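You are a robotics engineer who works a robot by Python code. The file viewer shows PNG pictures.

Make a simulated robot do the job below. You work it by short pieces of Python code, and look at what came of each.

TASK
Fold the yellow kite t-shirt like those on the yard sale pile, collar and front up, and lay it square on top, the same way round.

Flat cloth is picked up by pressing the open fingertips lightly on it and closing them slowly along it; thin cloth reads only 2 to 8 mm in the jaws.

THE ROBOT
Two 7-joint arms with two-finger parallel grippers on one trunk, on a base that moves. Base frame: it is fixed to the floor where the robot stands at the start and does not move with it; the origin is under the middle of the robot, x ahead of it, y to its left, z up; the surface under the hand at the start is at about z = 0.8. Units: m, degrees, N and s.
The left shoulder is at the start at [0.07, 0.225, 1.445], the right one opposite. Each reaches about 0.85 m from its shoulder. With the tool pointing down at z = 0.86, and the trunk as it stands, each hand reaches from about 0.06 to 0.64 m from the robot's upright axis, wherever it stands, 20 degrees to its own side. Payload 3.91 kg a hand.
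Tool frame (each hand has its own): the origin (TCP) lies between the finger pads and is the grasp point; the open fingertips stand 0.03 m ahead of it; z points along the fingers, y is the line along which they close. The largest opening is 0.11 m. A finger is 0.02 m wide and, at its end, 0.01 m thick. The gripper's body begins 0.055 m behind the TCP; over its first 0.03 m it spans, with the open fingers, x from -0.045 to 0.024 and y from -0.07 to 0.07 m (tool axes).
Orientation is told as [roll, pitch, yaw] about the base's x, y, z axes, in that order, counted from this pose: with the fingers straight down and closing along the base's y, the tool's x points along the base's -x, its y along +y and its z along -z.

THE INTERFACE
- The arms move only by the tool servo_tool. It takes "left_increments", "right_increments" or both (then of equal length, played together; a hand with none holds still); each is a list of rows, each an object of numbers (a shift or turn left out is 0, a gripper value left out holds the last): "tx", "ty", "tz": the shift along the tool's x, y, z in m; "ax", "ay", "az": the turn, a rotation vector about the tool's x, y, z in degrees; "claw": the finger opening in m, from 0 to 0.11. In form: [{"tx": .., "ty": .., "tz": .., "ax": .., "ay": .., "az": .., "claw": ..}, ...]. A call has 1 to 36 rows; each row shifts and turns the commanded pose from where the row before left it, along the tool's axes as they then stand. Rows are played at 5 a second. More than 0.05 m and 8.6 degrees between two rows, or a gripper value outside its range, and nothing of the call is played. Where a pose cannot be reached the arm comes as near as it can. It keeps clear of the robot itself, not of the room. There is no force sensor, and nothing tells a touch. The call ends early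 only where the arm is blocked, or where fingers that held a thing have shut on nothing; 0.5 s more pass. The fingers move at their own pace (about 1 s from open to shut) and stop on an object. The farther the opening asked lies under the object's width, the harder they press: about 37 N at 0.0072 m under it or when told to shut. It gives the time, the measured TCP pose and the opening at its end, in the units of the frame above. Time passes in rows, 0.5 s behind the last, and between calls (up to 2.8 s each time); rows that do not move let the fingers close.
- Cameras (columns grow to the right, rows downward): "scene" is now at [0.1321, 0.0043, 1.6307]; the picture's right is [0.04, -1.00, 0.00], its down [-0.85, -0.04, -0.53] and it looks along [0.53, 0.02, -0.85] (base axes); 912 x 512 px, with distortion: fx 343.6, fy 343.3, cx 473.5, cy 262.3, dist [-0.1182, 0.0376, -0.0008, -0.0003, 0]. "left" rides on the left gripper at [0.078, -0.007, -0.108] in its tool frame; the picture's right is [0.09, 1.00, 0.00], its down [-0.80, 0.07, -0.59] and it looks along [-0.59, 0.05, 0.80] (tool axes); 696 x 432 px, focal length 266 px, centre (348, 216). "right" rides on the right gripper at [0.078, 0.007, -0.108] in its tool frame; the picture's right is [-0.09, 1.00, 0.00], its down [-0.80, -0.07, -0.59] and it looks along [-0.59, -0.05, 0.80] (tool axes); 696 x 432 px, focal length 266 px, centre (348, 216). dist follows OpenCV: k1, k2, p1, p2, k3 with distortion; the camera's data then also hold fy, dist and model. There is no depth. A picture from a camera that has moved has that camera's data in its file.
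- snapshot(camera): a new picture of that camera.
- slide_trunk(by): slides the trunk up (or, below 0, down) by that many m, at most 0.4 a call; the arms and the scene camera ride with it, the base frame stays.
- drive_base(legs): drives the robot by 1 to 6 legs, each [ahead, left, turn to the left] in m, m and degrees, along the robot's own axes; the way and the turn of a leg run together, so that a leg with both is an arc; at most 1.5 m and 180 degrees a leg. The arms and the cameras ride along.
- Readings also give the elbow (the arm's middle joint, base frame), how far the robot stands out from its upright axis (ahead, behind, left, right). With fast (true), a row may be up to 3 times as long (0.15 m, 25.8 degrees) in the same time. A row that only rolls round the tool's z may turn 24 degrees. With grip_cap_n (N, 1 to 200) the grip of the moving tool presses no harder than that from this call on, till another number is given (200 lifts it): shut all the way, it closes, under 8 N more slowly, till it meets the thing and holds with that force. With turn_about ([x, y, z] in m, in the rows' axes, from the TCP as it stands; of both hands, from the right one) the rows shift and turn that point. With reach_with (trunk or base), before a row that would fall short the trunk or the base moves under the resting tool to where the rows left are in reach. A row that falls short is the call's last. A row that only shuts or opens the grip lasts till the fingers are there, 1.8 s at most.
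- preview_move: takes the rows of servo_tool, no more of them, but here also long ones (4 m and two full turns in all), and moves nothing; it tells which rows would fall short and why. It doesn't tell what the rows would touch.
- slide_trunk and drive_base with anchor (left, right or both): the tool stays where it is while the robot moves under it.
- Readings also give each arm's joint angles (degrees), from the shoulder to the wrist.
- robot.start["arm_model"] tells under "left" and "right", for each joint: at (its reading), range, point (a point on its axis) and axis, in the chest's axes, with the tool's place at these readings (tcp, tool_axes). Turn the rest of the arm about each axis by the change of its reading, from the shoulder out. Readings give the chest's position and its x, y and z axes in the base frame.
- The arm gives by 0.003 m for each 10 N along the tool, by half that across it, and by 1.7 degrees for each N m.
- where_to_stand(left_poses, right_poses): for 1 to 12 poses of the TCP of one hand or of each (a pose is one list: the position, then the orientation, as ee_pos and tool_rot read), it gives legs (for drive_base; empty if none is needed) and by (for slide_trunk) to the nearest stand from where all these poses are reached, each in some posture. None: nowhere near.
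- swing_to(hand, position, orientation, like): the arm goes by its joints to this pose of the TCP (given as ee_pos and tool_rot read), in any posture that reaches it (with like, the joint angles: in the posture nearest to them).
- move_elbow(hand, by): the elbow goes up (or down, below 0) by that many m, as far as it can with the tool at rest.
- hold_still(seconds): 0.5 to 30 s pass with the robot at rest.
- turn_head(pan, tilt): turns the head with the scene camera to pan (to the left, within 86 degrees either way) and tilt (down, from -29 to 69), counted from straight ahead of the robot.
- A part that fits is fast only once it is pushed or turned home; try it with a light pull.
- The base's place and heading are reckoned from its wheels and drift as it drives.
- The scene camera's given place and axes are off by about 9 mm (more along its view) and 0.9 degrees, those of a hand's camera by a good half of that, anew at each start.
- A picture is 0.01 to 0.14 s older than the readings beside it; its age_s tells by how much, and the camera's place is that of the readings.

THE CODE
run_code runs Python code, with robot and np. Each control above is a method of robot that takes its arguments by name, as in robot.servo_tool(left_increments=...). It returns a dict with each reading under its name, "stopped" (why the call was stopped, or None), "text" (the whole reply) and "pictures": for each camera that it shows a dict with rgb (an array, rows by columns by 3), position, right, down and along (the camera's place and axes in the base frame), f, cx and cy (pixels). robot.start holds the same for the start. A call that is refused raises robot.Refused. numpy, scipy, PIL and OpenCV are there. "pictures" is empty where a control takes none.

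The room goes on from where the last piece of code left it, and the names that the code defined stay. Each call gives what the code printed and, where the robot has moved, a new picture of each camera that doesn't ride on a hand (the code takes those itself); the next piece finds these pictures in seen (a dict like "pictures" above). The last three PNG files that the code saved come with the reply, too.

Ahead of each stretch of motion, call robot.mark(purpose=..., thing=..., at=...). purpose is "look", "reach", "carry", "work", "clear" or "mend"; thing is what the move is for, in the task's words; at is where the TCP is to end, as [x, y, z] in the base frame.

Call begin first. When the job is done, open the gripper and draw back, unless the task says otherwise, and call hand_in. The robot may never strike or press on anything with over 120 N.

Request:
begin()

```text
The code runs in /workdir/runs/start0.
time_s: 0.0
left_ee_pos: [0.5289, 0.2076, 1.0852]
left_tool_rot: [-0.1, 0.0, 0.0]
left_grip_width: 0.11
left_joint angles: [75.6, 38.0, -85.3, 80.5, -83.7, -10.6, 131.4]
left_elbow: [0.311, 0.394, 1.385]
right_ee_pos: [0.4109, -0.1658, 1.0112]
right_tool_rot: [0.0, 0.1, 0.0]
right_grip_width: 0.11
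right_joint angles: [-5.1, -9.0, 3.4, 107.1, -37.6, -104.2, 32.5]
right_elbow: [0.063, -0.179, 1.148]
trunk travel left (down, up): [-0.94, 0.0]
robot x, y, heading: [0.0007, -0.0017, -0.0]
stands out: [0.6, 0.26, 0.47, 0.29]
chest position: [0.0054, 0.001, 1.4448]
chest axes: [[1.0, 0.0, -0.0037], [0.0, 1.0, -0.0007], [0.0037, 0.0007, 1.0]]
head pan, tilt: [2.4, 57.7]
at 0 s; pictures: scene
```

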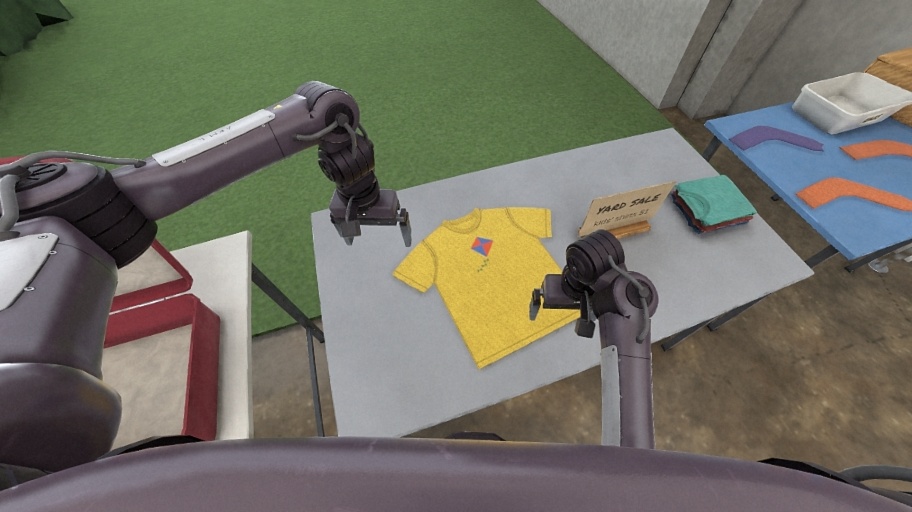

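```python
from PIL import Image
import cv2, json
print(robot.start.keys())
for k,v in robot.start.items():
    if k not in('pictures','text'): print(k,v)
P={}
for c in ['scene','left','right']:
    r=robot.snapshot(camera=c)
    p=r['pictures'][c]; P[c]=p
    print(c,{k:v for k,v in p.items() if k!='rgb'})
    Image.fromarray(p['rgb']).save(f'{c}0.png')
```

```text
dict_keys(['stopped', 'text', 'time_s', 'left_ee_pos', 'left_tool_rot', 'left_grip_width', 'left_joint angles', 'left_elbow', 'right_ee_pos', 'right_tool_rot', 'right_grip_width', 'right_joint angles', 'right_elbow', 'trunk travel left (down, up)', 'robot x, y, heading', 'stands out', 'chest position', 'chest axes', 'head pan, tilt', 'pictures', 'arm_model'])
stopped None
time_s 0.0
left_ee_pos [0.5289, 0.2076, 1.0852]
left_tool_rot [-0.1, 0.0, 0.0]
left_grip_width 0.11
left_joint angles [75.6, 38.0, -85.3, 80.5, -83.7, -10.6, 131.4]
left_elbow [0.311, 0.394, 1.385]
right_ee_pos [0.4109, -0.1658, 1.0112]
right_tool_rot [0.0, 0.1, 0.0]
right_grip_width 0.11
right_joint angles [-5.1, -9.0, 3.4, 107.1, -37.6, -104.2, 32.5]
right_elbow [0.063, -0.179, 1.148]
trunk travel left (down, up) [-0.94, 0.0]
robot x, y, heading [0.0007, -0.0017, -0.0]
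stands out [0.6, 0.26, 0.47, 0.29]
chest position [0.0054, 0.001, 1.4448]
chest axes [[1.0, 0.0, -0.0037], [0.0, 1.0, -0.0007], [0.0037, 0.0007, 1.0]]
head pan, tilt [2.4, 57.7]
arm_model {'left': {'at': [75.58, 38.01, -85.28, 80.47, -83.75, -10.56, 131.39], 'range': [[-66.0, 170.0], [-23.0, 147.0], [-147.0, 147.0], [2.0, 144.0], [-84.0, 84.0], [-115.0, 115.0], [-172.0, 172.0]], 'point': [[0.0646, 0.154, 0.0005], [0.0646, 0.224, 0.0006], [0.1333, 0.2794, -0.0168], [0.306, 0.3931, -0.0587], [0.528, 0.2162, -0.0914], [0.5194, 0.2059, -0.1652], [0.5198, 0.206, -0.2202]], 'axis': [[0.0, -1.0, -0.0007], [0.2453, -0.0007, 0.9694], [-0.7638, -0.6159, 0.1929], [-0.1954, -0.0641, -0.9786], [-0.6514, -0.7375, 0.1784], [-0.7501, 0.6613, -0.0048], [-0.0069, -0.0005, 1.0]], 'slides': [False, False, False, False, False, False, False], 'tcp': [0.5207, 0.206, -0.3552], 'tool_axes': [[-1.0, 0.0001, -0.0069], [0.0001, 1.0, 0.0005], [0.0069, 0.0005, -1.0]]}, 'right': {'at': [-5.13, -9.0, 3.4, 107.12, -37.6, -104.21, 32.47], 'range': [[-66.0, 170.0], [-23.0, 147.0], [-147.0, 147.0], [2.0, 144.0], [-84.0, 84.0], [-115.0, 115.0], [-172.0, 172.0]], 'point': [[0.0646, -0.156, 0.0003], [0.0646, -0.226, 0.0003], [0.057, -0.2119, -0.0883], [0.0591, -0.18, -0.2968], [0.3411, -0.2065, -0.2594], [0.4023, -0.1675, -0.2406], [0.4026, -0.1674, -0.2956]], 'axis': [[0.0, -1.0, -0.0007], [-0.9963, -0.0001, 0.0856], [-0.0845, 0.1572, -0.9839], [-0.0725, -0.9858, -0.1512], [0.2118, 0.133, -0.9682], [0.5372, -0.8435, 0.0017], [0.0049, 0.0011, -1.0]], 'slides': [False, False, False, False, False, False, False], 'tcp': [0.4033, -0.1673, -0.4306], 'tool_axes': [[-1.0, -0.0004, -0.0049], [-0.0004, 1.0, 0.0011], [0.0049, 0.0011, -1.0]]}}
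scene {'position': array([0.1321, 0.0043, 1.6307]), 'right': array([ 4.130e-02, -9.991e-01,  5.000e-04]), 'down': array([-0.8468, -0.0353, -0.5307]), 'along': array([ 0.5303,  0.0214, -0.8476]), 'f': 343.6, 'cx': 473.5, 'cy': 262.3, 'fy': 343.3, 'dist': array([-0.1182,  0.0376, -0.0008, -0.0003,  0.    ]), 'model': 'radial', 'age_s': 0.031}
left {'position': array([0.4522, 0.2006, 1.1927]), 'right': array([-8.760e-02,  9.961e-01, -4.000e-04]), 'down': array([0.8019, 0.0707, 0.5933]), 'along': array([ 0.591 ,  0.0516, -0.805 ]), 'f': 265.5, 'cx': 348.0, 'cy': 216.0, 'age_s': 0.039}
right {'position': array([ 0.3341, -0.1594,  1.12  ]), 'right': array([ 8.800e-02,  9.962e-01, -4.000e-04]), 'down': array([ 0.803 , -0.0706,  0.5917]), 'along': array([ 0.5894, -0.0524, -0.8061]), 'f': 265.5, 'cx': 348.0, 'cy': 216.0, 'age_s': 0.038}
at 0 s; pictures: scene0.png, left0.png, right0.png
```

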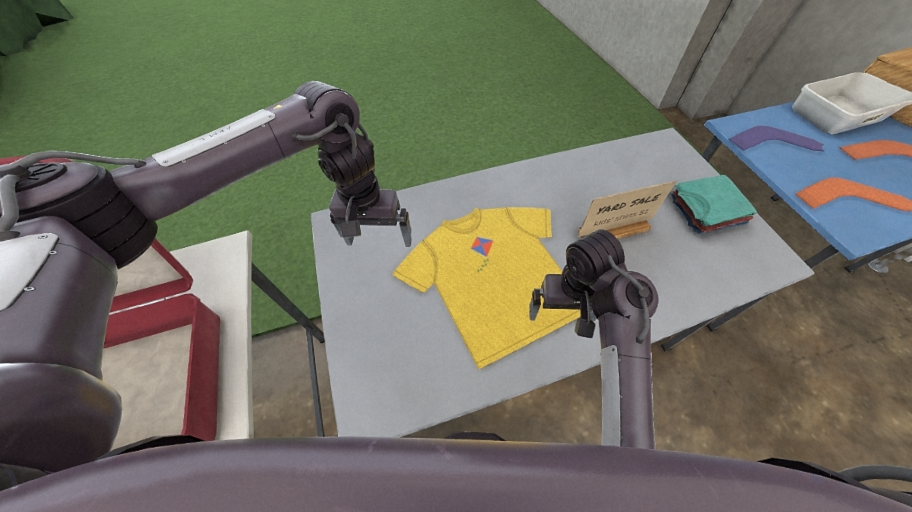

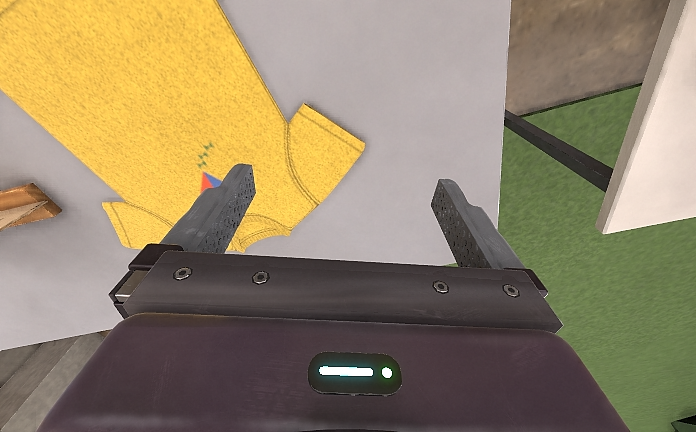

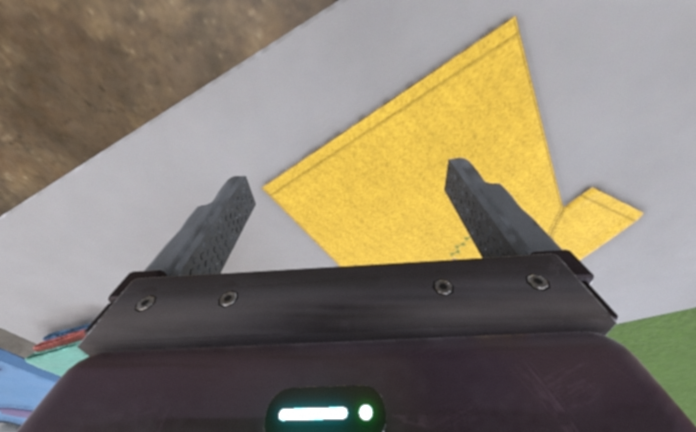

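```python
def ray(p,u,v):
    u=np.atleast_1d(np.array(u,float)); v=np.atleast_1d(np.array(v,float))
    fy=p.get('fy',p['f'])
    if 'dist' in p:
        K=np.array([[p['f'],0,p['cx']],[0,fy,p['cy']],[0,0,1]])
        n=cv2.undistortPointsIter(np.stack([u,v],-1).reshape(-1,1,2),K,np.array(p['dist']),None,None,(3,100,1e-9)).reshape(-1,2)
    else:
        n=np.stack([(u-p['cx'])/p['f'],(v-p['cy'])/fy],-1)
    return n[:,:1]*p['right']+n[:,1:]*p['down']+p['along']
def gp(p,u,v,z=0.8):
    d=ray(p,u,v); t=(z-p['position'][2])/d[:,2:]
    o=p['position']+t*d
    return o[0] if len(o)==1 else o
def proj(p,X):
    X=np.array(X,float); d=X-p['position']
    x=d@p['right'];y=d@p['down'];z=d@p['along']
    a=x/z;b=y/z
    if 'dist' in p:
        k1,k2,p1,p2,k3=p['dist'];r2=a*a+b*b
        s=1+k1*r2+k2*r2*r2+k3*r2**3
        a,b=a*s+2*p1*a*b+p2*(r2+2*a*a), b*s+p1*(r2+2*b*b)+2*p2*a*b
    u=a*p['f']+p['cx']; v=b*p.get('fy',p['f'])+p['cy']
    return np.stack([np.where(z>0,u,-1e4),np.where(z>0,v,-1e4)],-1)
def tri(obs):
    A=np.zeros((3,3));b=np.zeros(3);R=[]
    for p,u,v in obs:
        d=ray(p,u,v)[0];d/=np.linalg.norm(d);M=np.eye(3)-np.outer(d,d);A+=M;b+=M@p['position'];R.append((M,p['position']))
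    X=np.linalg.solve(A,b)
    return X,[np.linalg.norm(M@(X-o)) for M,o in R]
def crop(p,box,s,fn):
    im=Image.fromarray(p['rgb']).crop(box); im=im.resize((im.width*s,im.height*s),Image.BICUBIC); im.save(fn)
def top(p,x0,x1,y0,y1,z,res,fn,grid=0.05):
    xs=np.arange(x1,x0,-res);ys=np.arange(y1,y0,-res)
    X,Y=np.meshgrid(xs,ys,indexing='ij')
    uv=proj(p,np.stack([X,Y,np.full_like(X,z)],-1)).astype(np.float32)
    im=cv2.remap(p['rgb'],uv[...,0],uv[...,1],cv2.INTER_CUBIC)
    if grid:
        ov=im.copy()
        for x in np.arange(np.ceil(x0/grid)*grid,x1,grid):
            r=int(round((x1-x)/res));cv2.line(ov,(0,r),(im.shape[1],r),(0,0,255),1)
        for y in np.arange(np.ceil(y0/grid)*grid,y1,grid):
            c=int(round((y1-y)/res));cv2.line(ov,(c,0),(c,im.shape[0]),(0,0,255),1)
        im=cv2.addWeighted(im,.8,ov,.2,0)
        for x in np.arange(np.ceil(x0/grid)*grid,x1,grid):
            r=int(round((x1-x)/res));cv2.putText(im,f'{x:.2f}',(2,r-2),0,.35,(0,0,0),1)
        for y in np.arange(np.ceil(y0/grid)*grid,y1,grid):
            c=int(round((y1-y)/res));cv2.putText(im,f'{y:.2f}',(c+2,10),0,.35,(0,0,0),1)
    if fn: Image.fromarray(im).save(fn)
    return im
S=P['scene']
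crop(S,(650,155,780,255),8,'pile.png')
crop(S,(380,190,600,380),5,'shirt.png')
top(S,0.1,1.15,-1.15,0.5,0.8,0.00125,'top.png',0.1)
print(tri([(S,480,368),(P['right'],516,16)]))
print(tri([(S,392,274),(P['right'],644,213),(P['left'],366,145)]))
print(tri([(S,423,292),(P['right'],592,187),(P['left'],305,103)]))
print(tri([(S,551,237),(P['left'],102,203)]))
```

```text
(array([ 0.34581793, -0.00359741,  0.81305662]), [np.float64(0.0020871063197721884), np.float64(0.002087106319772157)])
(array([0.59602824, 0.24464922, 0.81133539]), [np.float64(0.004291108248955094), np.float64(0.0034393626314649364), np.float64(0.005190937718770978)])
(array([0.54559901, 0.15318372, 0.80914482]), [np.float64(0.0033790066943356384), np.float64(0.003001832838309991), np.float64(0.003911086881421583)])
(array([ 0.7436881 , -0.20176375,  0.80952661]), [np.float64(0.00047458615983758933), np.float64(0.0004745861598375809)])
at 0 s; pictures: pile.png, shirt.png, top.png
```

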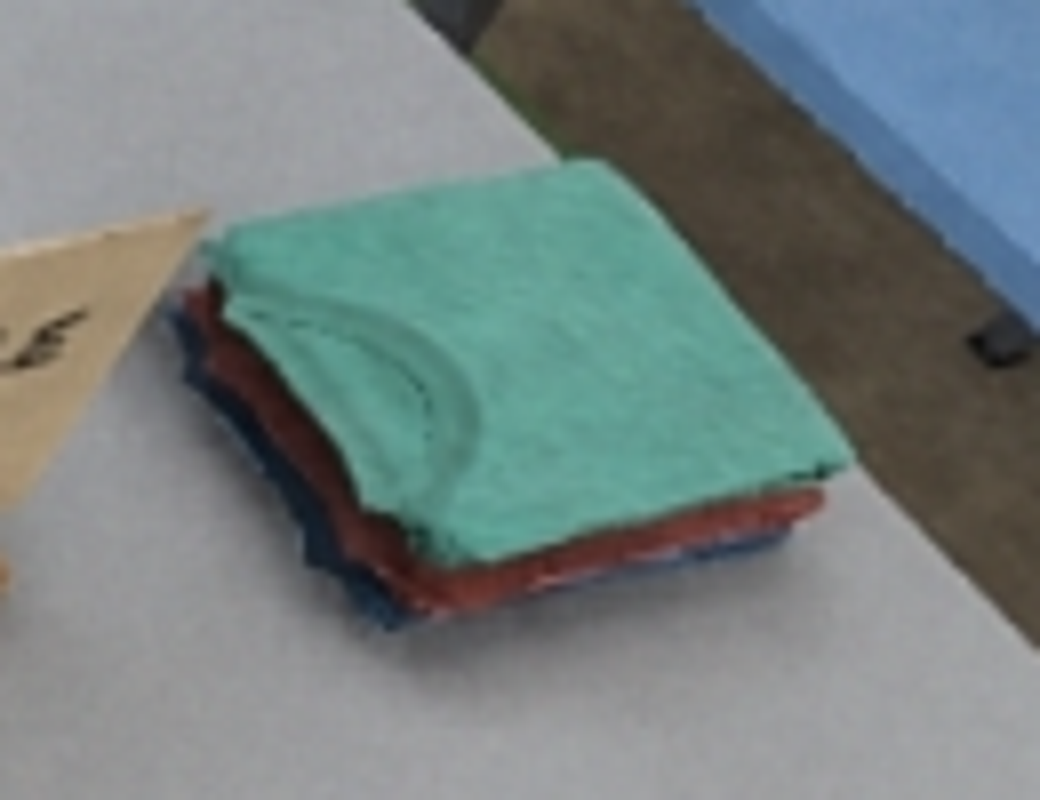

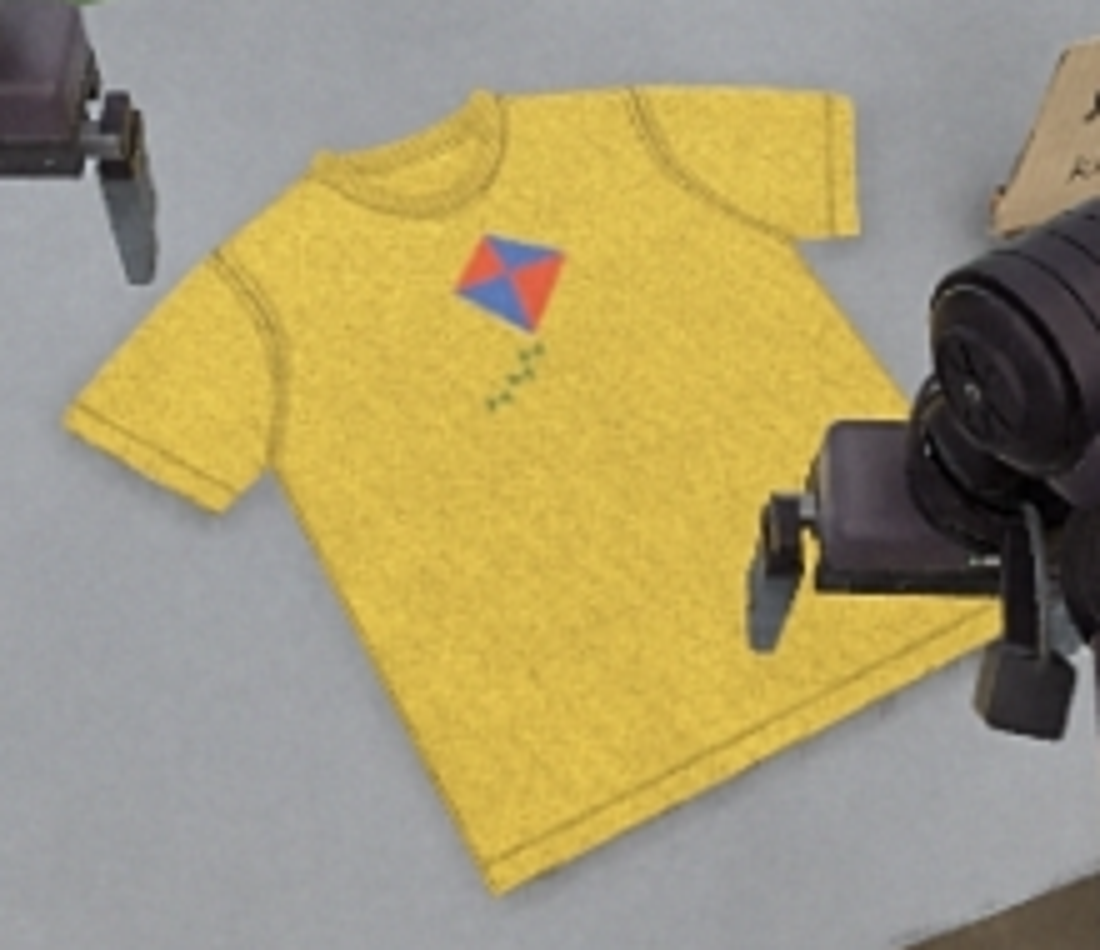

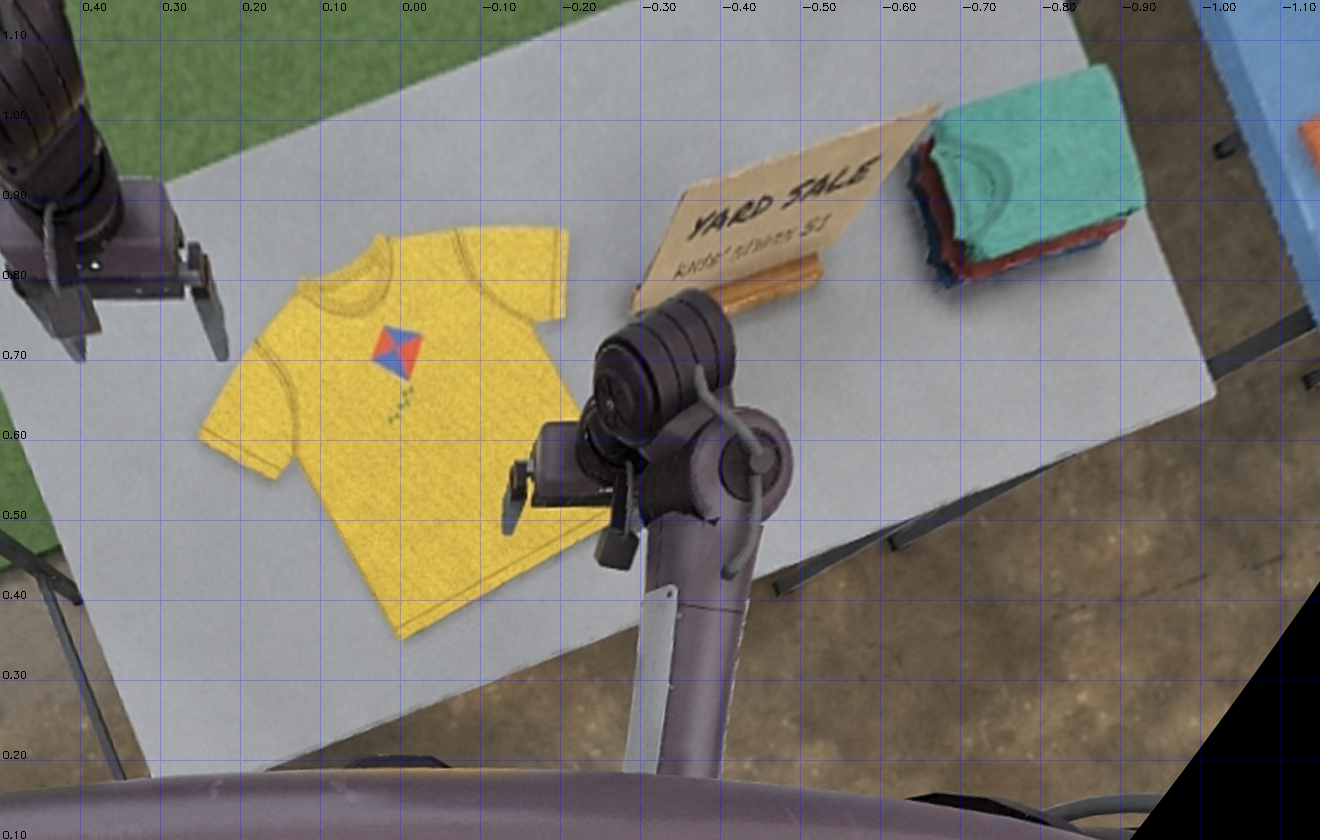

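```python
import time, os, shutil
print(os.cpu_count())
np.set_printoptions(precision=4,suppress=True,linewidth=150)
def cp(x,y): return (650+x/8-0.5,155+y/8-0.5)
for z in (0.84,0.85,0.86,0.87):
    c=[gp(S,*cp(*q),z)[:2] for q in [(205,245),(595,157),(857,462),(450,565)]]
    print(z,np.array(c).round(3).tolist(),'len',np.linalg.norm(c[0]-c[1]).round(3),np.linalg.norm(c[2]-c[3]).round(3),'w',np.linalg.norm(c[1]-c[2]).round(3),np.linalg.norm(c[0]-c[3]).round(3))
print('navy',[gp(S,*cp(*q),0.803)[:2] for q in [(165,315),(390,630),(790,540)]])
def cs(x,y): return (380+x/5-0.5,190+y/5-0.5)
pts=dict(hemL=(498,896),armL=(272,468),cuffLb=(220,514),cuffLt=(63,420),shL=(215,252),neckL=(308,172),colL=(320,150),colR=(483,90),neckR=(505,97),shR=(632,87),cuffRt=(853,94),cuffRb=(860,235),armR=(795,241),kite=(510,272))
K0={k:gp(S,*cs(*v),0.808) for k,v in pts.items()}
K0['hemR']=gp(P['right'],264,187,0.808)
print('hemL by right cam',gp(P['right'],516,16,0.808))
for k,v in K0.items(): print(k,v)
o=(K0['hemL']+K0['hemR'])/2; n=(K0['colL']+K0['colR'])/2
U=(n-o);U[2]=0;U/=np.linalg.norm(U);V=np.array([-U[1],U[0],0])
print('axis',np.degrees(np.arctan2(U[1],U[0])),o)
for k,v in K0.items(): print(k,round((v-o)@U,3),round((v-o)@V,3))
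print('table',[gp(S,*q,0.8) for q in [(311,213),(674,128),(815,273),(338,436),(398,437)]])
print('feet',[gp(S,*q,0.0) for q in [(663,348),(711,329),(322,436),(322,340),(706,160),(776,197)]])
print('sign',[gp(S,*q,0.8) for q in [(578,237),(650,230),(612,240)]])
crop(S,(560,160,830,370),4,'a.png');crop(S,(100,200,520,470),2,'b.png')
```

```text
2
0.84 [[0.958, -0.634], [1.026, -0.836], [0.856, -0.886], [0.791, -0.686]] len 0.213 0.21 w 0.178 0.174
0.85 [[0.947, -0.626], [1.015, -0.825], [0.847, -0.874], [0.783, -0.677]] len 0.21 0.207 w 0.176 0.172
0.86 [[0.937, -0.618], [1.004, -0.815], [0.837, -0.863], [0.775, -0.668]] len 0.208 0.204 w 0.173 0.17
0.87 [[0.926, -0.61], [0.993, -0.804], [0.828, -0.852], [0.766, -0.66]] len 0.205 0.202 w 0.171 0.167
navy [array([ 0.9526, -0.6332]), array([ 0.7875, -0.6808]), array([ 0.8444, -0.8774])]
hemL by right cam [ 0.3441 -0.0021  0.808 ]
hemL [ 0.3474 -0.0007  0.808 ]
armL [0.5754 0.1302 0.808 ]
cuffLb [0.5461 0.1554 0.808 ]
cuffLt [0.6005 0.2501 0.808 ]
shL [0.7186 0.1788 0.808 ]
neckL [0.7806 0.1293 0.808 ]
colL [0.7981 0.1236 0.808 ]
colR [0.8507 0.0253 0.808 ]
neckR [0.8455 0.0113 0.808 ]
shR [ 0.8573 -0.0686  0.808 ]
cuffRt [ 0.8584 -0.2088  0.808 ]
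cuffRb [ 0.7473 -0.2039  0.808 ]
armR [ 0.7411 -0.1644  0.808 ]
kite [0.7113 0.0043 0.808 ]
hemR [ 0.5039 -0.2884  0.808 ]
axis 28.77174990311464 [ 0.4256 -0.1445  0.808 ]
hemL 0.001 0.164
armL 0.264 0.169
cuffLb 0.25 0.205
cuffLt 0.343 0.262
shL 0.412 0.142
neckL 0.443 0.069
colL 0.456 0.056
colR 0.454 -0.056
neckR 0.443 -0.065
shR 0.415 -0.141
cuffRt 0.348 -0.265
cuffRb 0.253 -0.207
armR 0.267 -0.169
kite 0.322 -0.007
hemR -0.001 -0.164
table [array([0.8176, 0.5574, 0.8   ]), array([ 1.3292, -0.7628,  0.8   ]), array([ 0.6555, -1.0216,  0.8   ]), array([0.1789, 0.31  , 0.8   ]), array([0.1864, 0.1739, 0.8   ])]
feet [array([ 0.6832, -0.9272,  0.    ]), array([ 0.7895, -1.2196,  0.    ]), array([0.2181, 0.6767, 0.    ]), array([0.6594, 0.7872, 0.    ]), array([ 2.118 , -1.6412,  0.    ]), array([ 1.776 , -2.0432,  0.    ])]
sign [array([ 0.7553, -0.2871,  0.8   ]), array([ 0.7941, -0.5229,  0.8   ]), array([ 0.749 , -0.3915,  0.8   ])]
at 0 s; pictures: a.png, b.png
```

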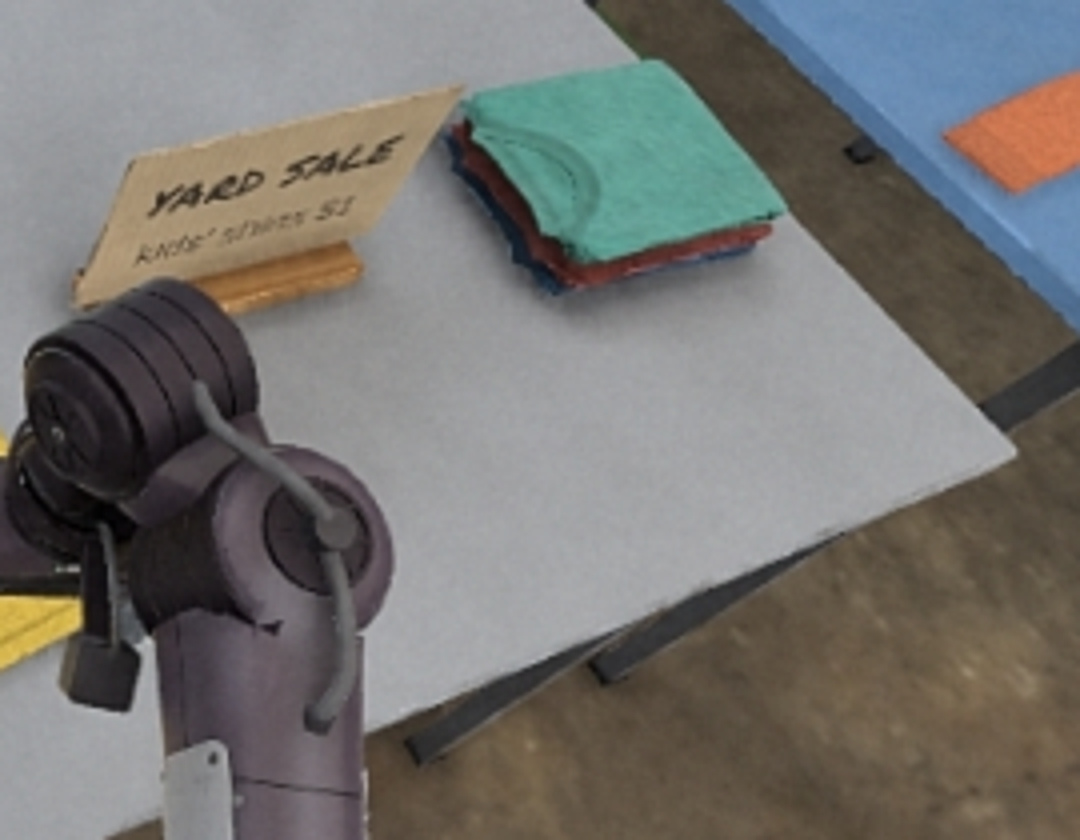

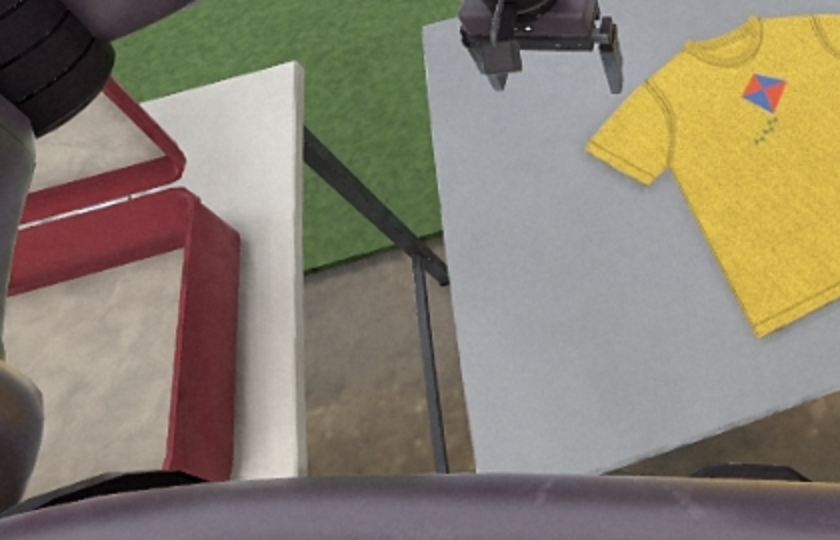

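```python
crop(P['left'],(220,60,400,270),5,'a.png');crop(P['right'],(250,0,560,210),4,'b.png')
from scipy.spatial.transform import Rotation as Ro
from scipy.optimize import least_squares
AM=robot.start['arm_model']
R0=np.diag([-1.,1,-1])
def rpy2R(r): return Ro.from_euler('xyz',r,degrees=True).as_matrix()@R0
def R2rpy(R): return Ro.from_matrix(R@R0.T).as_euler('xyz',degrees=True)
def rod(k,t):
    K=np.array([[0,-k[2],k[1]],[k[2],0,-k[0]],[-k[1],k[0],0]]);return np.eye(3)+np.sin(t)*K+(1-np.cos(t))*K@K
def fk(h,q,pts=False):
    m=AM[h];R=np.eye(3);t=np.zeros(3);J=[];A=[]
    for i in range(7):
        p=np.array(m['point'][i]);k=np.array(m['axis'][i]);k=k/np.linalg.norm(k)
        J.append(R@p+t);A.append(R@k)
        Ri=rod(k,np.radians(q[i]-m['at'][i]))
        t=t+R@(p-Ri@p);R=R@Ri
    P_=R@np.array(m['tcp'])+t;T=R@np.array(m['tool_axes']).T
    return (P_,T,np.array(J),np.array(A)) if pts else (P_,T)
for h in AM:
    print(h,fk(h,AM[h]['at'])); print(fk(h,[0]*7,True))
print(robot.start['text'])
```

```text
left (array([ 0.5207,  0.206 , -0.3552]), array([[-1.    ,  0.0001,  0.0069],
       [ 0.0001,  1.    ,  0.0005],
       [-0.0069,  0.0005, -1.    ]]))
(array([ 0.0677,  0.2246, -0.8495]), array([[-1.    , -0.0001,  0.0037],
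       [-0.0001,  1.    ,  0.0008],
       [-0.0037,  0.0008, -1.    ]]), array([[ 0.0646,  0.154 ,  0.0005],
       [ 0.0646,  0.224 ,  0.0006],
       [ 0.0649,  0.2241, -0.0894],
       [ 0.0857,  0.2242, -0.2993],
       [ 0.0667,  0.2245, -0.5845],
       [ 0.0671,  0.2245, -0.6595],
       [ 0.0672,  0.2246, -0.7145]]), array([[ 0.    , -1.    , -0.0007],
       [ 1.    , -0.    ,  0.0038],
       [-0.0038, -0.0007,  1.    ],
       [-0.0001, -1.    , -0.0007],
       [ 1.    , -0.    ,  0.0037],
       [ 0.    , -1.    , -0.0007],
       [-0.0037, -0.0008,  1.    ]]))
right (array([ 0.4033, -0.1673, -0.4306]), array([[-1.    , -0.0004,  0.0049],
       [-0.0004,  1.    ,  0.0011],
       [-0.0049,  0.0011, -1.    ]]))
(array([ 0.068 , -0.2255, -0.8497]), array([[-1.    ,  0.0001,  0.0039],
       [ 0.0001,  1.    ,  0.0007],
       [-0.0039,  0.0007, -1.    ]]), array([[ 0.0646, -0.156 ,  0.0003],
       [ 0.0646, -0.226 ,  0.0003],
       [ 0.065 , -0.226 , -0.0897],
       [ 0.0857, -0.2258, -0.2996],
       [ 0.0669, -0.2256, -0.5847],
       [ 0.0672, -0.2255, -0.6597],
       [ 0.0675, -0.2255, -0.7147]]), array([[ 0.    , -1.    , -0.0007],
       [-1.    , -0.    , -0.0038],
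       [ 0.0039,  0.0008, -1.    ],
       [-0.    , -1.    , -0.0007],
       [-1.    ,  0.0001, -0.0039],
       [-0.0001, -1.    , -0.0007],
       [ 0.0039,  0.0007, -1.    ]]))
time_s: 0.0
left_ee_pos: [0.5289, 0.2076, 1.0852]
left_tool_rot: [-0.1, 0.0, 0.0]
left_grip_width: 0.11
left_joint angles: [75.6, 38.0, -85.3, 80.5, -83.7, -10.6, 131.4]
left_elbow: [0.311, 0.394, 1.385]
right_ee_pos: [0.4109, -0.1658, 1.0112]
right_tool_rot: [0.0, 0.1, 0.0]
right_grip_width: 0.11
right_joint angles: [-5.1, -9.0, 3.4, 107.1, -37.6, -104.2, 32.5]
right_elbow: [0.063, -0.179, 1.148]
trunk travel left (down, up): [-0.94, 0.0]
robot x, y, heading: [0.0007, -0.0017, -0.0]
stands out: [0.6, 0.26, 0.47, 0.29]
chest position: [0.0054, 0.001, 1.4448]
chest axes: [[1.0, 0.0, -0.0037], [0.0, 1.0, -0.0007], [0.0037, 0.0007, 1.0]]
head pan, tilt: [2.4, 57.7]
at 0 s; pictures: a.png, b.png
```

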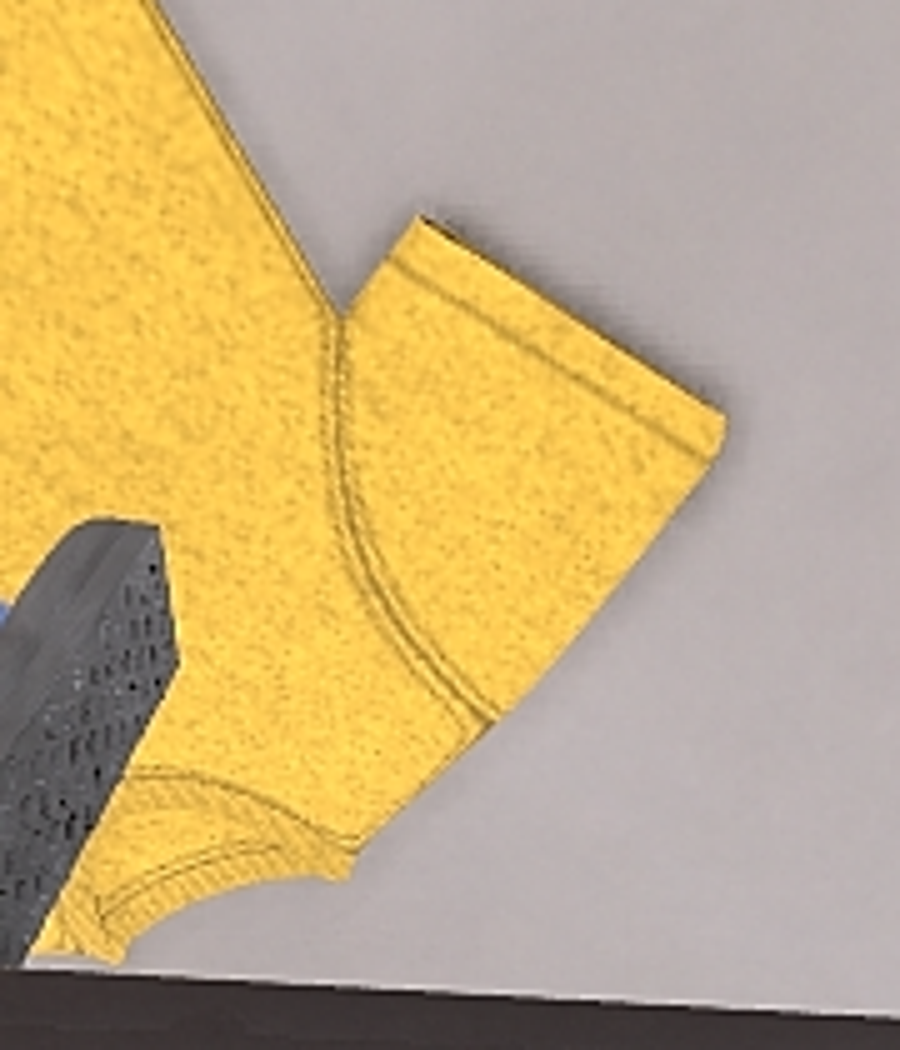

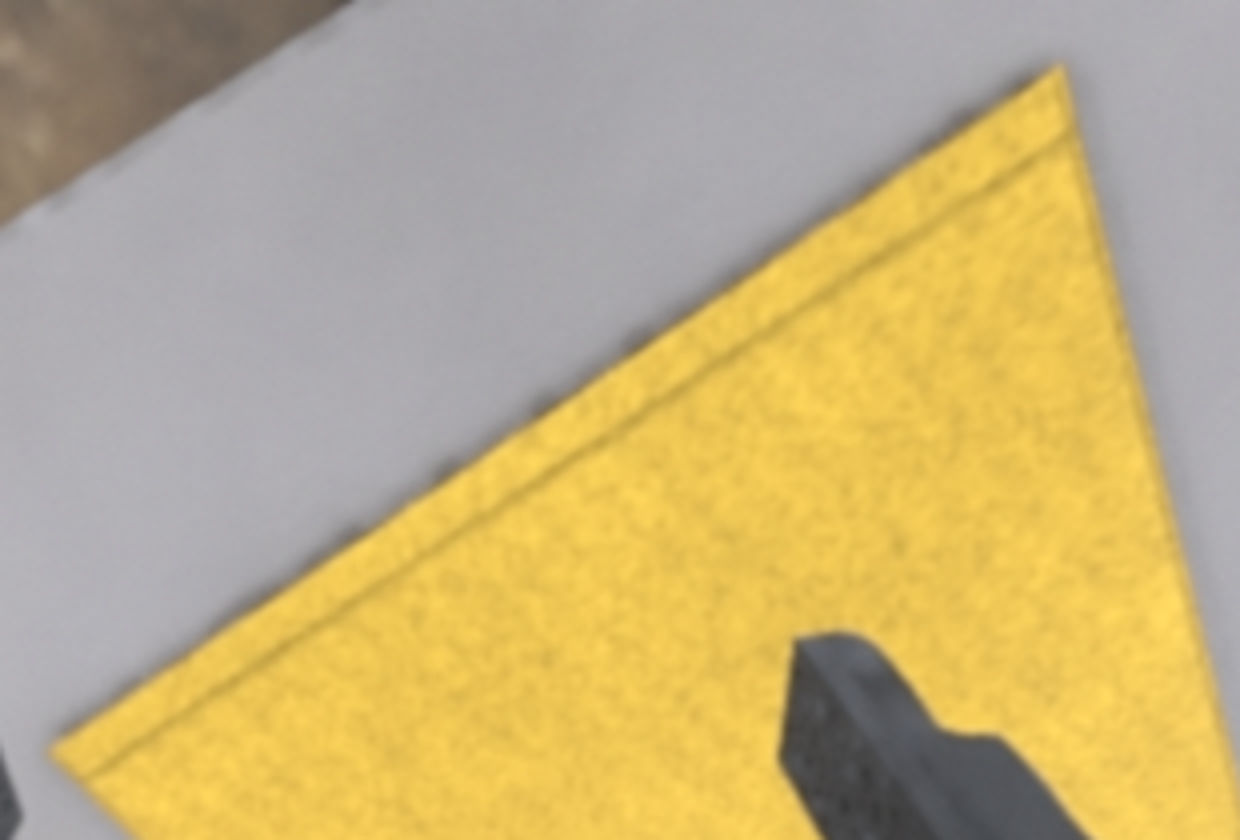

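```python
def Rz(d): return Ro.from_euler('z',d,degrees=True).as_matrix()
def dirv(d): return np.array([np.cos(np.radians(d)),np.sin(np.radians(d)),0])
def mkR(yaw,lean_dir=None,lean=0):
    """fingers down, yaw as told; the hand's body leans by `lean` deg toward heading lean_dir"""
    R=Rz(yaw)@R0
    if lean: R=rod(np.cross([0,0,1],dirv(lean_dir)),np.radians(lean))@R
    return R
def ik_all(h,p,R,base=(0,0,0),drop=0,n=24,seed=0):
    B=Rz(base[2]);c=np.array([base[0],base[1],0])+B@np.array([0.0054,0.001,1.4448-drop])
    Cx=B@np.array([[1.0,0.0,-0.0037],[0.0,1.0,-0.0007],[0.0037,0.0007,1.0]]).T
    pc=Cx.T@(np.array(p)-c);Rc=Cx.T@R
    lo,hi=np.array(AM[h]['range']).T;mid=(lo+hi)/2;half=(hi-lo)/2
    rng=np.random.default_rng(seed);out=[]
    def f(q,w):
        P_,T=fk(h,q)
        return np.r_[(P_-pc)*100,Ro.from_matrix(T@Rc.T).as_rotvec()*30,w*((q-mid)/half)**3]
    for i in range(n):
        q0=mid+half*rng.uniform(-.8,.8,7)
        s=least_squares(f,q0,bounds=(lo,hi),args=(0.15,),x_scale=50,max_nfev=60)
        e=np.linalg.norm(f(s.x,0))
        if e<0.15 and not any(np.abs(s.x-o[1]).max()<12 for o in out):
            J=fk(h,s.x,True)[2]
            out.append((np.min(np.minimum(s.x-lo,hi-s.x)),s.x,c+Cx@J[3]))
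    return sorted(out,key=lambda o:-o[0])
def show(name,h,p,R,base,drop,n=8):
    o=ik_all(h,p,R,base,drop,n)
    print(name,h,'drop',drop,[(round(m),q.round(0).astype(int).tolist(),e.round(2).tolist()) for m,q,e in o[:2]])
O=o.copy()
base=(0.10,-0.13,0)
S1=O+0.41*U+0.088*V;H1=O+0.02*U+0.088*V;S1[2]=H1[2]=0.83
print(S1,H1)
th=70;U2=dirv(th);V2=dirv(th+90);C=np.array([0.58,-0.05,0])
def tip2tcp(t,R): return np.array(t)-0.03*R[:,2]
t0=time.time()
for drop in (0.15,0.22):
    show('grasp','left',S1,mkR(-151.2),base,drop);show('grasp','right',H1,mkR(28.8),base,drop)
    for nm,v,z,ln in (('top',0.11,1.15,25),('rev',-0.088,0.95,25),('end',0.058,0.815,38)):
        for h,u,yaw in (('left',0.182,th-180),('right',-0.208,th)):
            R=mkR(yaw,th+90,ln);show(nm,h,tip2tcp(C+u*U2+v*V2+[0,0,z],R),R,base,drop)
print(time.time()-t0)
```

```text
[0.7427 0.1299 0.83  ] [ 0.4008 -0.0578  0.83  ]
grasp left drop 0.15 [(24, [51, 9, -6, 26, -41, -73, -115], [0.41, 0.14, 1.12]), (1, [76, 6, -146, 21, -46, 43, -20], [0.46, 0.11, 1.21])]
grasp right drop 0.15 [(18, [1, 1, -56, 97, 15, -97, 13], [0.19, -0.35, 1.0]), (13, [69, -2, -109, 89, -71, -21, 153], [0.45, -0.33, 1.18])]
top left drop 0.15 [(13, [4, 118, 10, 131, -57, 17, 35], [0.18, 0.36, 1.44]), (0, [126, 82, -100, 129, -84, 8, 29], [0.22, 0.39, 1.33])]
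top right drop 0.15 [(0, [150, 18, -98, 144, -70, 28, 144], [0.32, -0.43, 1.55])]
rev left drop 0.15 [(27, [82, 48, -92, 86, -57, -12, 14], [0.38, 0.3, 1.26]), (20, [69, 47, -73, 84, -64, -19, 7], [0.38, 0.3, 1.22])]
rev right drop 0.15 [(16, [105, 28, -122, 112, -68, -21, 102], [0.44, -0.48, 1.35]), (15, [10, 20, -32, 117, 12, -100, -47], [0.24, -0.45, 1.02])]
end left drop 0.15 [(40, [-15, 32, 1, 104, -40, -35, -53], [0.12, 0.25, 1.04]), (39, [-2, 60, -31, 105, -23, -25, -28], [0.18, 0.35, 1.14])]
end right drop 0.15 [(24, [36, 36, -92, 115, -36, -91, 54], [0.32, -0.51, 1.09]), (15, [-27, -2, -43, 111, 69, -35, -104], [0.05, -0.33, 1.02])]
grasp left drop 0.22 [(17, [84, 13, -122, 29, -67, 25, -38], [0.46, 0.14, 1.18])]
grasp right drop 0.22 [(8, [85, -4, -111, 100, -70, -8, 164], [0.47, -0.32, 1.19]), (6, [5, 1, -58, 106, 15, -109, 15], [0.21, -0.34, 0.93])]
top left drop 0.22 [(17, [9, 124, 15, 127, -60, 29, 36], [0.16, 0.34, 1.4]), (0, [160, 73, -126, 124, -84, 21, 30], [0.22, 0.38, 1.32])]
top right drop 0.22 [(6, [159, 23, -95, 138, -74, 40, 134], [0.27, -0.45, 1.49])]
rev left drop 0.22 [(19, [89, 49, -91, 88, -65, -8, 18], [0.38, 0.31, 1.22]), (14, [29, -7, 9, 96, 3, -101, -119], [0.33, 0.06, 0.97])]
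rev right drop 0.22 [(16, [119, 28, -124, 117, -68, -10, 105], [0.41, -0.48, 1.35]), (3, [16, 17, -29, 122, 10, -112, -49], [0.27, -0.43, 0.95])]
end left drop 0.22 [(30, [-12, 48, -1, 114, -46, -34, -30], [0.15, 0.32, 1.02]), (29, [-2, 68, -24, 115, -32, -27, -16], [0.18, 0.37, 1.11])]
end right drop 0.22 [(16, [29, 40, -81, 127, -20, -99, 29], [0.29, -0.53, 1.02])]
10.794510126113892
at 0 s; pictures: none, as the robot has not moved
```

```python
from scipy.spatial.transform import Slerp
def ik_path(h,poses,q0,base=(0,0,0),drop=0):
    B=Rz(base[2]);c=np.array([base[0],base[1],0])+B@np.array([0.0054,0.001,1.4448-drop])
    Cx=B@np.array([[1.0,0.0,-0.0037],[0.0,1.0,-0.0007],[0.0037,0.0007,1.0]]).T
    lo,hi=np.array(AM[h]['range']).T;mid=(lo+hi)/2;half=(hi-lo)/2
    q=np.clip(np.array(q0,float),lo+.1,hi-.1);out=[]
    for p,R in poses:
        pc=Cx.T@(np.array(p)-c);Rc=Cx.T@R;qp=q.copy()
        def f(q,w):
            P_,T=fk(h,q)
            return np.r_[(P_-pc)*100,Ro.from_matrix(T@Rc.T).as_rotvec()*30,w*0.2*((q-mid)/half)**5,w*0.003*(q-qp)]
        q=least_squares(f,q,bounds=(lo,hi),args=(1,),x_scale=50,max_nfev=40).x
        out.append((q.copy(),np.linalg.norm(f(q,0)),np.min(np.minimum(q-lo,hi-q)),c+Cx@fk(h,q,True)[2][3]))
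    return out
def interp(keys,n):
    out=[]
    for (p0,Ra),(p1,Rb) in zip(keys[:-1],keys[1:]):
        sl=Slerp([0,1],Ro.from_matrix([Ra,Rb]))
        for t in np.linspace(0,1,n+1)[1:]: out.append((p0+(p1-p0)*t,sl(t).as_matrix()))
    return out
base=(0.09,-0.10,0);th=70;U2=dirv(th);V2=dirv(th+90);C=np.array([0.64,-0.01,0])
for drop,lt in ((0.12,40),(0.12,20)):
  for h,u,yaw,g,q0s in (('left',0.182,th-180,(S1,mkR(-151.2,208.8,8)),[[76,20,-110,45,-70,15,-20]]),('right',-0.208,th,(H1,mkR(28.8)),[[1,1,-56,97,15,-97,13],[69,-2,-109,89,-71,-21,153]])):
    keys=[g]
    for v,z,ln in ((0.10,1.15,lt),(-0.088,0.95,25),(0.058,0.815,38)):
        R=mkR(yaw,th+90,ln);keys.append((tip2tcp(C+u*U2+v*V2+[0,0,z],R),R))
    for q0 in q0s:
        o_=ik_path(h,[g]+interp(keys,6),q0,base,drop)
        print(h,drop,lt)
        for q,e,m,el in o_[::3]: print('   ',q.round(0).astype(int),round(e,2),round(m),el.round(2))
```

```text
left 0.12 40
    [  71    2 -138   17  -47   29  -22] 0.03 9 [0.44 0.12 1.21]
    [  89   55 -104   92  -54   -7   -6] 0.0 30 [0.35 0.36 1.32]
    [100  86 -89 123 -60  -6  17] 0.0 21 [0.2  0.42 1.33]
    [ 90  63 -95  99 -54 -10  14] 0.0 30 [0.32 0.38 1.32]
    [ 81  35 -97  61 -52  -3   6] 0.0 32 [0.41 0.28 1.28]
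    [ 68  51 -95  81 -34 -13   2] 0.0 50 [0.35 0.35 1.25]
    [ 53  60 -95  88 -11 -14  -8] 0.0 52 [0.29 0.38 1.22]
right 0.12 40
    [ -2   3 -51  96  13 -93   9] 0.0 22 [ 0.16 -0.33  1.02]
    [  14   16  -60  123    0 -115   10] 0.69 0 [ 0.24 -0.39  1.04]
    [  26   30  -53  144    0 -115  -16] 5.63 0 [ 0.29 -0.46  1.09]
    [  20   21  -42  125    1 -109  -29] 0.0 6 [ 0.27 -0.42  1.06]
    [ 17  12 -28 100   0 -93 -42] 0.0 22 [ 0.26 -0.38  1.05]
    [ 16  28 -53 105  10 -84 -25] 0.0 31 [ 0.25 -0.45  1.07]
    [ 34  31 -96 101  28 -82  -6] 0.0 33 [ 0.31 -0.46  1.1 ]
right 0.12 40
    [  66    4 -110   89  -68  -23  146] 0.0 16 [ 0.43 -0.32  1.2 ]
    [ 109   -5 -118  117  -73   -6  161] 0.0 11 [ 0.44 -0.28  1.41]
    [ 148    1 -112  137  -71    7  147] 0.0 7 [ 0.33 -0.31  1.58]
    [ 125   11 -128  121  -65  -12  123] 0.0 19 [ 0.41 -0.37  1.48]
    [  98   23 -121   94  -62  -19   90] 0.0 22 [ 0.44 -0.43  1.36]
    [  83   20 -118   99  -67  -42  100] 0.0 17 [ 0.44 -0.41  1.28]
    [  61   17 -110   95  -72  -68  103] 0.0 12 [ 0.41 -0.39  1.18]
left 0.12 20
    [  71    2 -138   17  -47   29  -22] 0.03 9 [0.44 0.12 1.21]
    [  94   45 -109   83  -64   -1   -2] 0.0 20 [0.38 0.33 1.34]
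    [ 127   66 -116  109  -74    9   24] 0.0 10 [0.28 0.39 1.4 ]
    [ 105   53 -111   92  -59    1   20] 0.0 25 [0.35 0.35 1.37]
    [  85   35 -104   62  -48    0   10] 0.0 36 [0.42 0.28 1.3 ]
    [ 71  51 -99  81 -33 -12   4] 0.0 48 [0.35 0.35 1.26]
    [ 55  60 -98  88 -11 -14  -7] 0.0 49 [0.29 0.37 1.23]
right 0.12 20
    [ -2   3 -51  96  13 -93   9] 0.0 22 [ 0.16 -0.33  1.02]
    [   5    9  -47  122    0 -115   -2] 1.2 0 [ 0.2  -0.36  1.03]
    [   9   14  -36  140    0 -115  -34] 9.05 0 [ 0.22 -0.39  1.04]
    [  16   10  -31  121    0 -115  -39] 0.22 0 [ 0.26 -0.37  1.05]
    [ 17  12 -28 100   0 -93 -43] 0.0 22 [ 0.26 -0.38  1.05]
    [ 16  28 -53 105  10 -84 -25] 0.0 31 [ 0.25 -0.45  1.07]
    [ 34  31 -96 101  28 -81  -6] 0.0 34 [ 0.31 -0.46  1.1 ]
right 0.12 20
    [  66    4 -110   89  -68  -23  146] 0.0 16 [ 0.43 -0.32  1.2 ]
    [ 106    5 -116  117  -69   -3  150] 0.0 15 [ 0.45 -0.33  1.4 ]
    [ 142   18 -113  130  -67   18  127] 0.0 14 [ 0.35 -0.4   1.55]
    [ 123   18 -125  117  -65   -3  113] 0.0 19 [ 0.41 -0.4   1.47]
    [  98   23 -121   94  -62  -19   90] 0.0 22 [ 0.44 -0.43  1.36]
    [  83   20 -118   99  -67  -42  100] 0.0 17 [ 0.44 -0.41  1.28]
    [  61   17 -110   95  -72  -68  103] 0.0 12 [ 0.41 -0.39  1.17]
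at 0 s; pictures: none, as the robot has not moved
```

```python
def rows_from(p,R,poses,claws=None):
    rows=[];p=np.array(p,float)
    for i,(p1,R1) in enumerate(poses):
        t=R.T@(np.array(p1)-p);a=np.degrees(Ro.from_matrix(R.T@R1).as_rotvec())
        r=dict(tx=float(t[0]),ty=float(t[1]),tz=float(t[2]),ax=float(a[0]),ay=float(a[1]),az=float(a[2]))
        if claws is not None and claws[i] is not None: r['claw']=float(claws[i])
        rows.append(r);p=np.array(p1,float);R=R1
    return rows
st=robot.start
def meas(h,s=None):
    s=s or st
    return np.array(s[h+'_ee_pos']),rpy2R(s[h+'_tool_rot'])
for drop in (0.14,):
  sh=np.array([-0.09,0.10,drop]);rr={}
  for h,u,yaw,g in (('left',0.182,th-180,(S1,mkR(-151.2,208.8,8))),('right',-0.208,th,(H1,mkR(28.8)))):
    keys=[(g[0]+[0,0,0.1],g[1]),g]
    for v,z,ln in ((0.10,1.15,30),(-0.088,0.95,25),(0.058,0.815,38)):
        R=mkR(yaw,th+90,ln);keys.append((tip2tcp(C+u*U2+v*V2+[0,0,z],R),R))
    keys=[(p+sh,R) for p,R in keys]
    rr[h]=rows_from(*meas(h),interp([meas(h)]+keys,2))
  r=robot.preview_move(left_increments=rr['left'],right_increments=rr['right'])
  print(r)
```

```text
{'stopped': None, 'text': "right hand would fall short: row 1, 2, 5, 6, 7, 8, 9, 10 (row 1: the arm would meet the robot's body; short by 0.115 m and 14.0 degrees; another posture of the arm reaches the last pose; with reach_with the robot looks for a place from which the rows are in reach)", 'right hand would fall short': "row 1, 2, 5, 6, 7, 8, 9, 10 (row 1: the arm would meet the robot's body; short by 0.115 m and 14.0 degrees; another posture of the arm reaches the last pose; with reach_with the robot looks for a place from which the rows are in reach)", 'pictures': {}}
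at 0 s; pictures: scene
```

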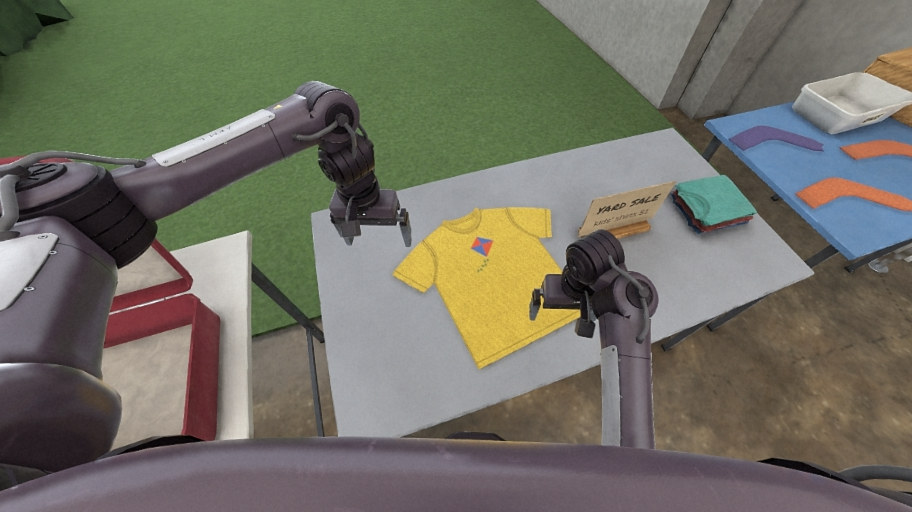

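```python
def brief(r):
    global st
    st=r
    print('stopped',r['stopped'],'t',r['time_s'],'base',r['robot x, y, heading'],'chest',r['chest position'],'out',r['stands out'])
    for h in('left','right'): print(' ',h,r[h+'_ee_pos'],r[h+'_tool_rot'],'w',r[h+'_grip_width'],'q',r[h+'_joint angles'],'el',r[h+'_elbow'])
def L(x): return [float(v) for v in x]
sh=np.array([-0.09,0.10,0.14+0.10])
pR=H1+sh;RR=mkR(28.8);pL=S1+sh;RL=mkR(-151.2,208.8,8)
qR=ik_path('right',[(pR,RR)]*3,[75,15,-105,100,-70,-15,146])[-1];qL=ik_path('left',[(pL,RL)]*3,[76,25,-100,50,-70,5,-20])[-1]
print(qR,qL)
robot.mark(purpose='reach',thing='yellow kite t-shirt, hem on the left fold line',at=L(H1))
r=robot.swing_to(hand='right',position=L(pR),orientation=L(R2rpy(RR)),like=L(qR[0]));brief(r)
robot.mark(purpose='reach',thing='yellow kite t-shirt, shoulder on the left fold line',at=L(S1))
r=robot.swing_to(hand='left',position=L(pL),orientation=L(R2rpy(RL)),like=L(qL[0]));brief(r)
def snaps(cams=('scene','left','right'),save=True):
    out={}
    for c in cams:
        out[c]=robot.snapshot(camera=c)['pictures'][c]
        if save and c!='scene': Image.fromarray(out[c]['rgb']).save(c+'.png')
    return out
P1=snaps(save=False)
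r=robot.slide_trunk(by=-0.14);brief(r)
P2=snaps()
```

```text
(array([  89.2348,    2.3598, -110.9965,  106.2727,  -69.9462,   -6.494 ,  164.1093]), np.float64(0.0029486827534342575), np.float64(7.890748184505128), array([ 0.3704, -0.2188,  1.4338])) (array([  85.7735,   17.6664, -111.4541,   43.3914,  -66.7418,    6.636 ,  -31.7193]), np.float64(0.0007569140406451724), np.float64(17.258175441487907), array([0.3601, 0.2983, 1.4163]))
stopped None t 5.4 base [0.0007, -0.0017, -0.0] chest [0.0064, 0.0018, 1.4427] out [0.6, 0.26, 0.47, 0.29]
  left [0.5291, 0.2079, 1.0854] [-0.1, 0.1, 0.0] w 0.11 q [75.8, 38.1, -85.1, 80.8, -84.1, -10.4, 131.7] el [0.311, 0.395, 1.384]
  right [0.3105, 0.0421, 1.0702] [0.0, -0.2, 28.8] w 0.11 q [87.7, 3.3, -109.0, 107.7, -72.2, -8.3, 164.7] el [0.37, -0.223, 1.424]
stopped None t 9.7 base [0.0007, -0.0017, -0.0] chest [0.0069, 0.0015, 1.4451] out [0.73, 0.26, 0.38, 0.29]
  left [0.6527, 0.2295, 1.0697] [0.2, 7.9, -151.1] w 0.11 q [86.2, 19.5, -110.4, 47.0, -67.0, 5.0, -30.4] el [0.358, 0.308, 1.419]
  right [0.3104, 0.0421, 1.0701] [0.0, -0.2, 28.8] w 0.11 q [87.5, 3.2, -109.3, 107.4, -72.0, -8.6, 164.6] el [0.37, -0.223, 1.426]
stopped None t 11.9 base [0.0007, -0.0017, -0.0] chest [0.006, 0.0013, 1.3033] out [0.73, 0.26, 0.38, 0.29]
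  left [0.6522, 0.2297, 0.9307] [0.2, 7.9, -151.0] w 0.11 q [86.4, 19.6, -110.0, 47.0, -67.4, 4.9, -30.6] el [0.358, 0.308, 1.278]
  right [0.3106, 0.0419, 0.9304] [0.0, 0.0, 28.8] w 0.11 q [87.7, 3.2, -109.0, 107.4, -72.3, -8.1, 164.5] el [0.37, -0.223, 1.285]
at 12 s; pictures: scene, left.png, right.png
```

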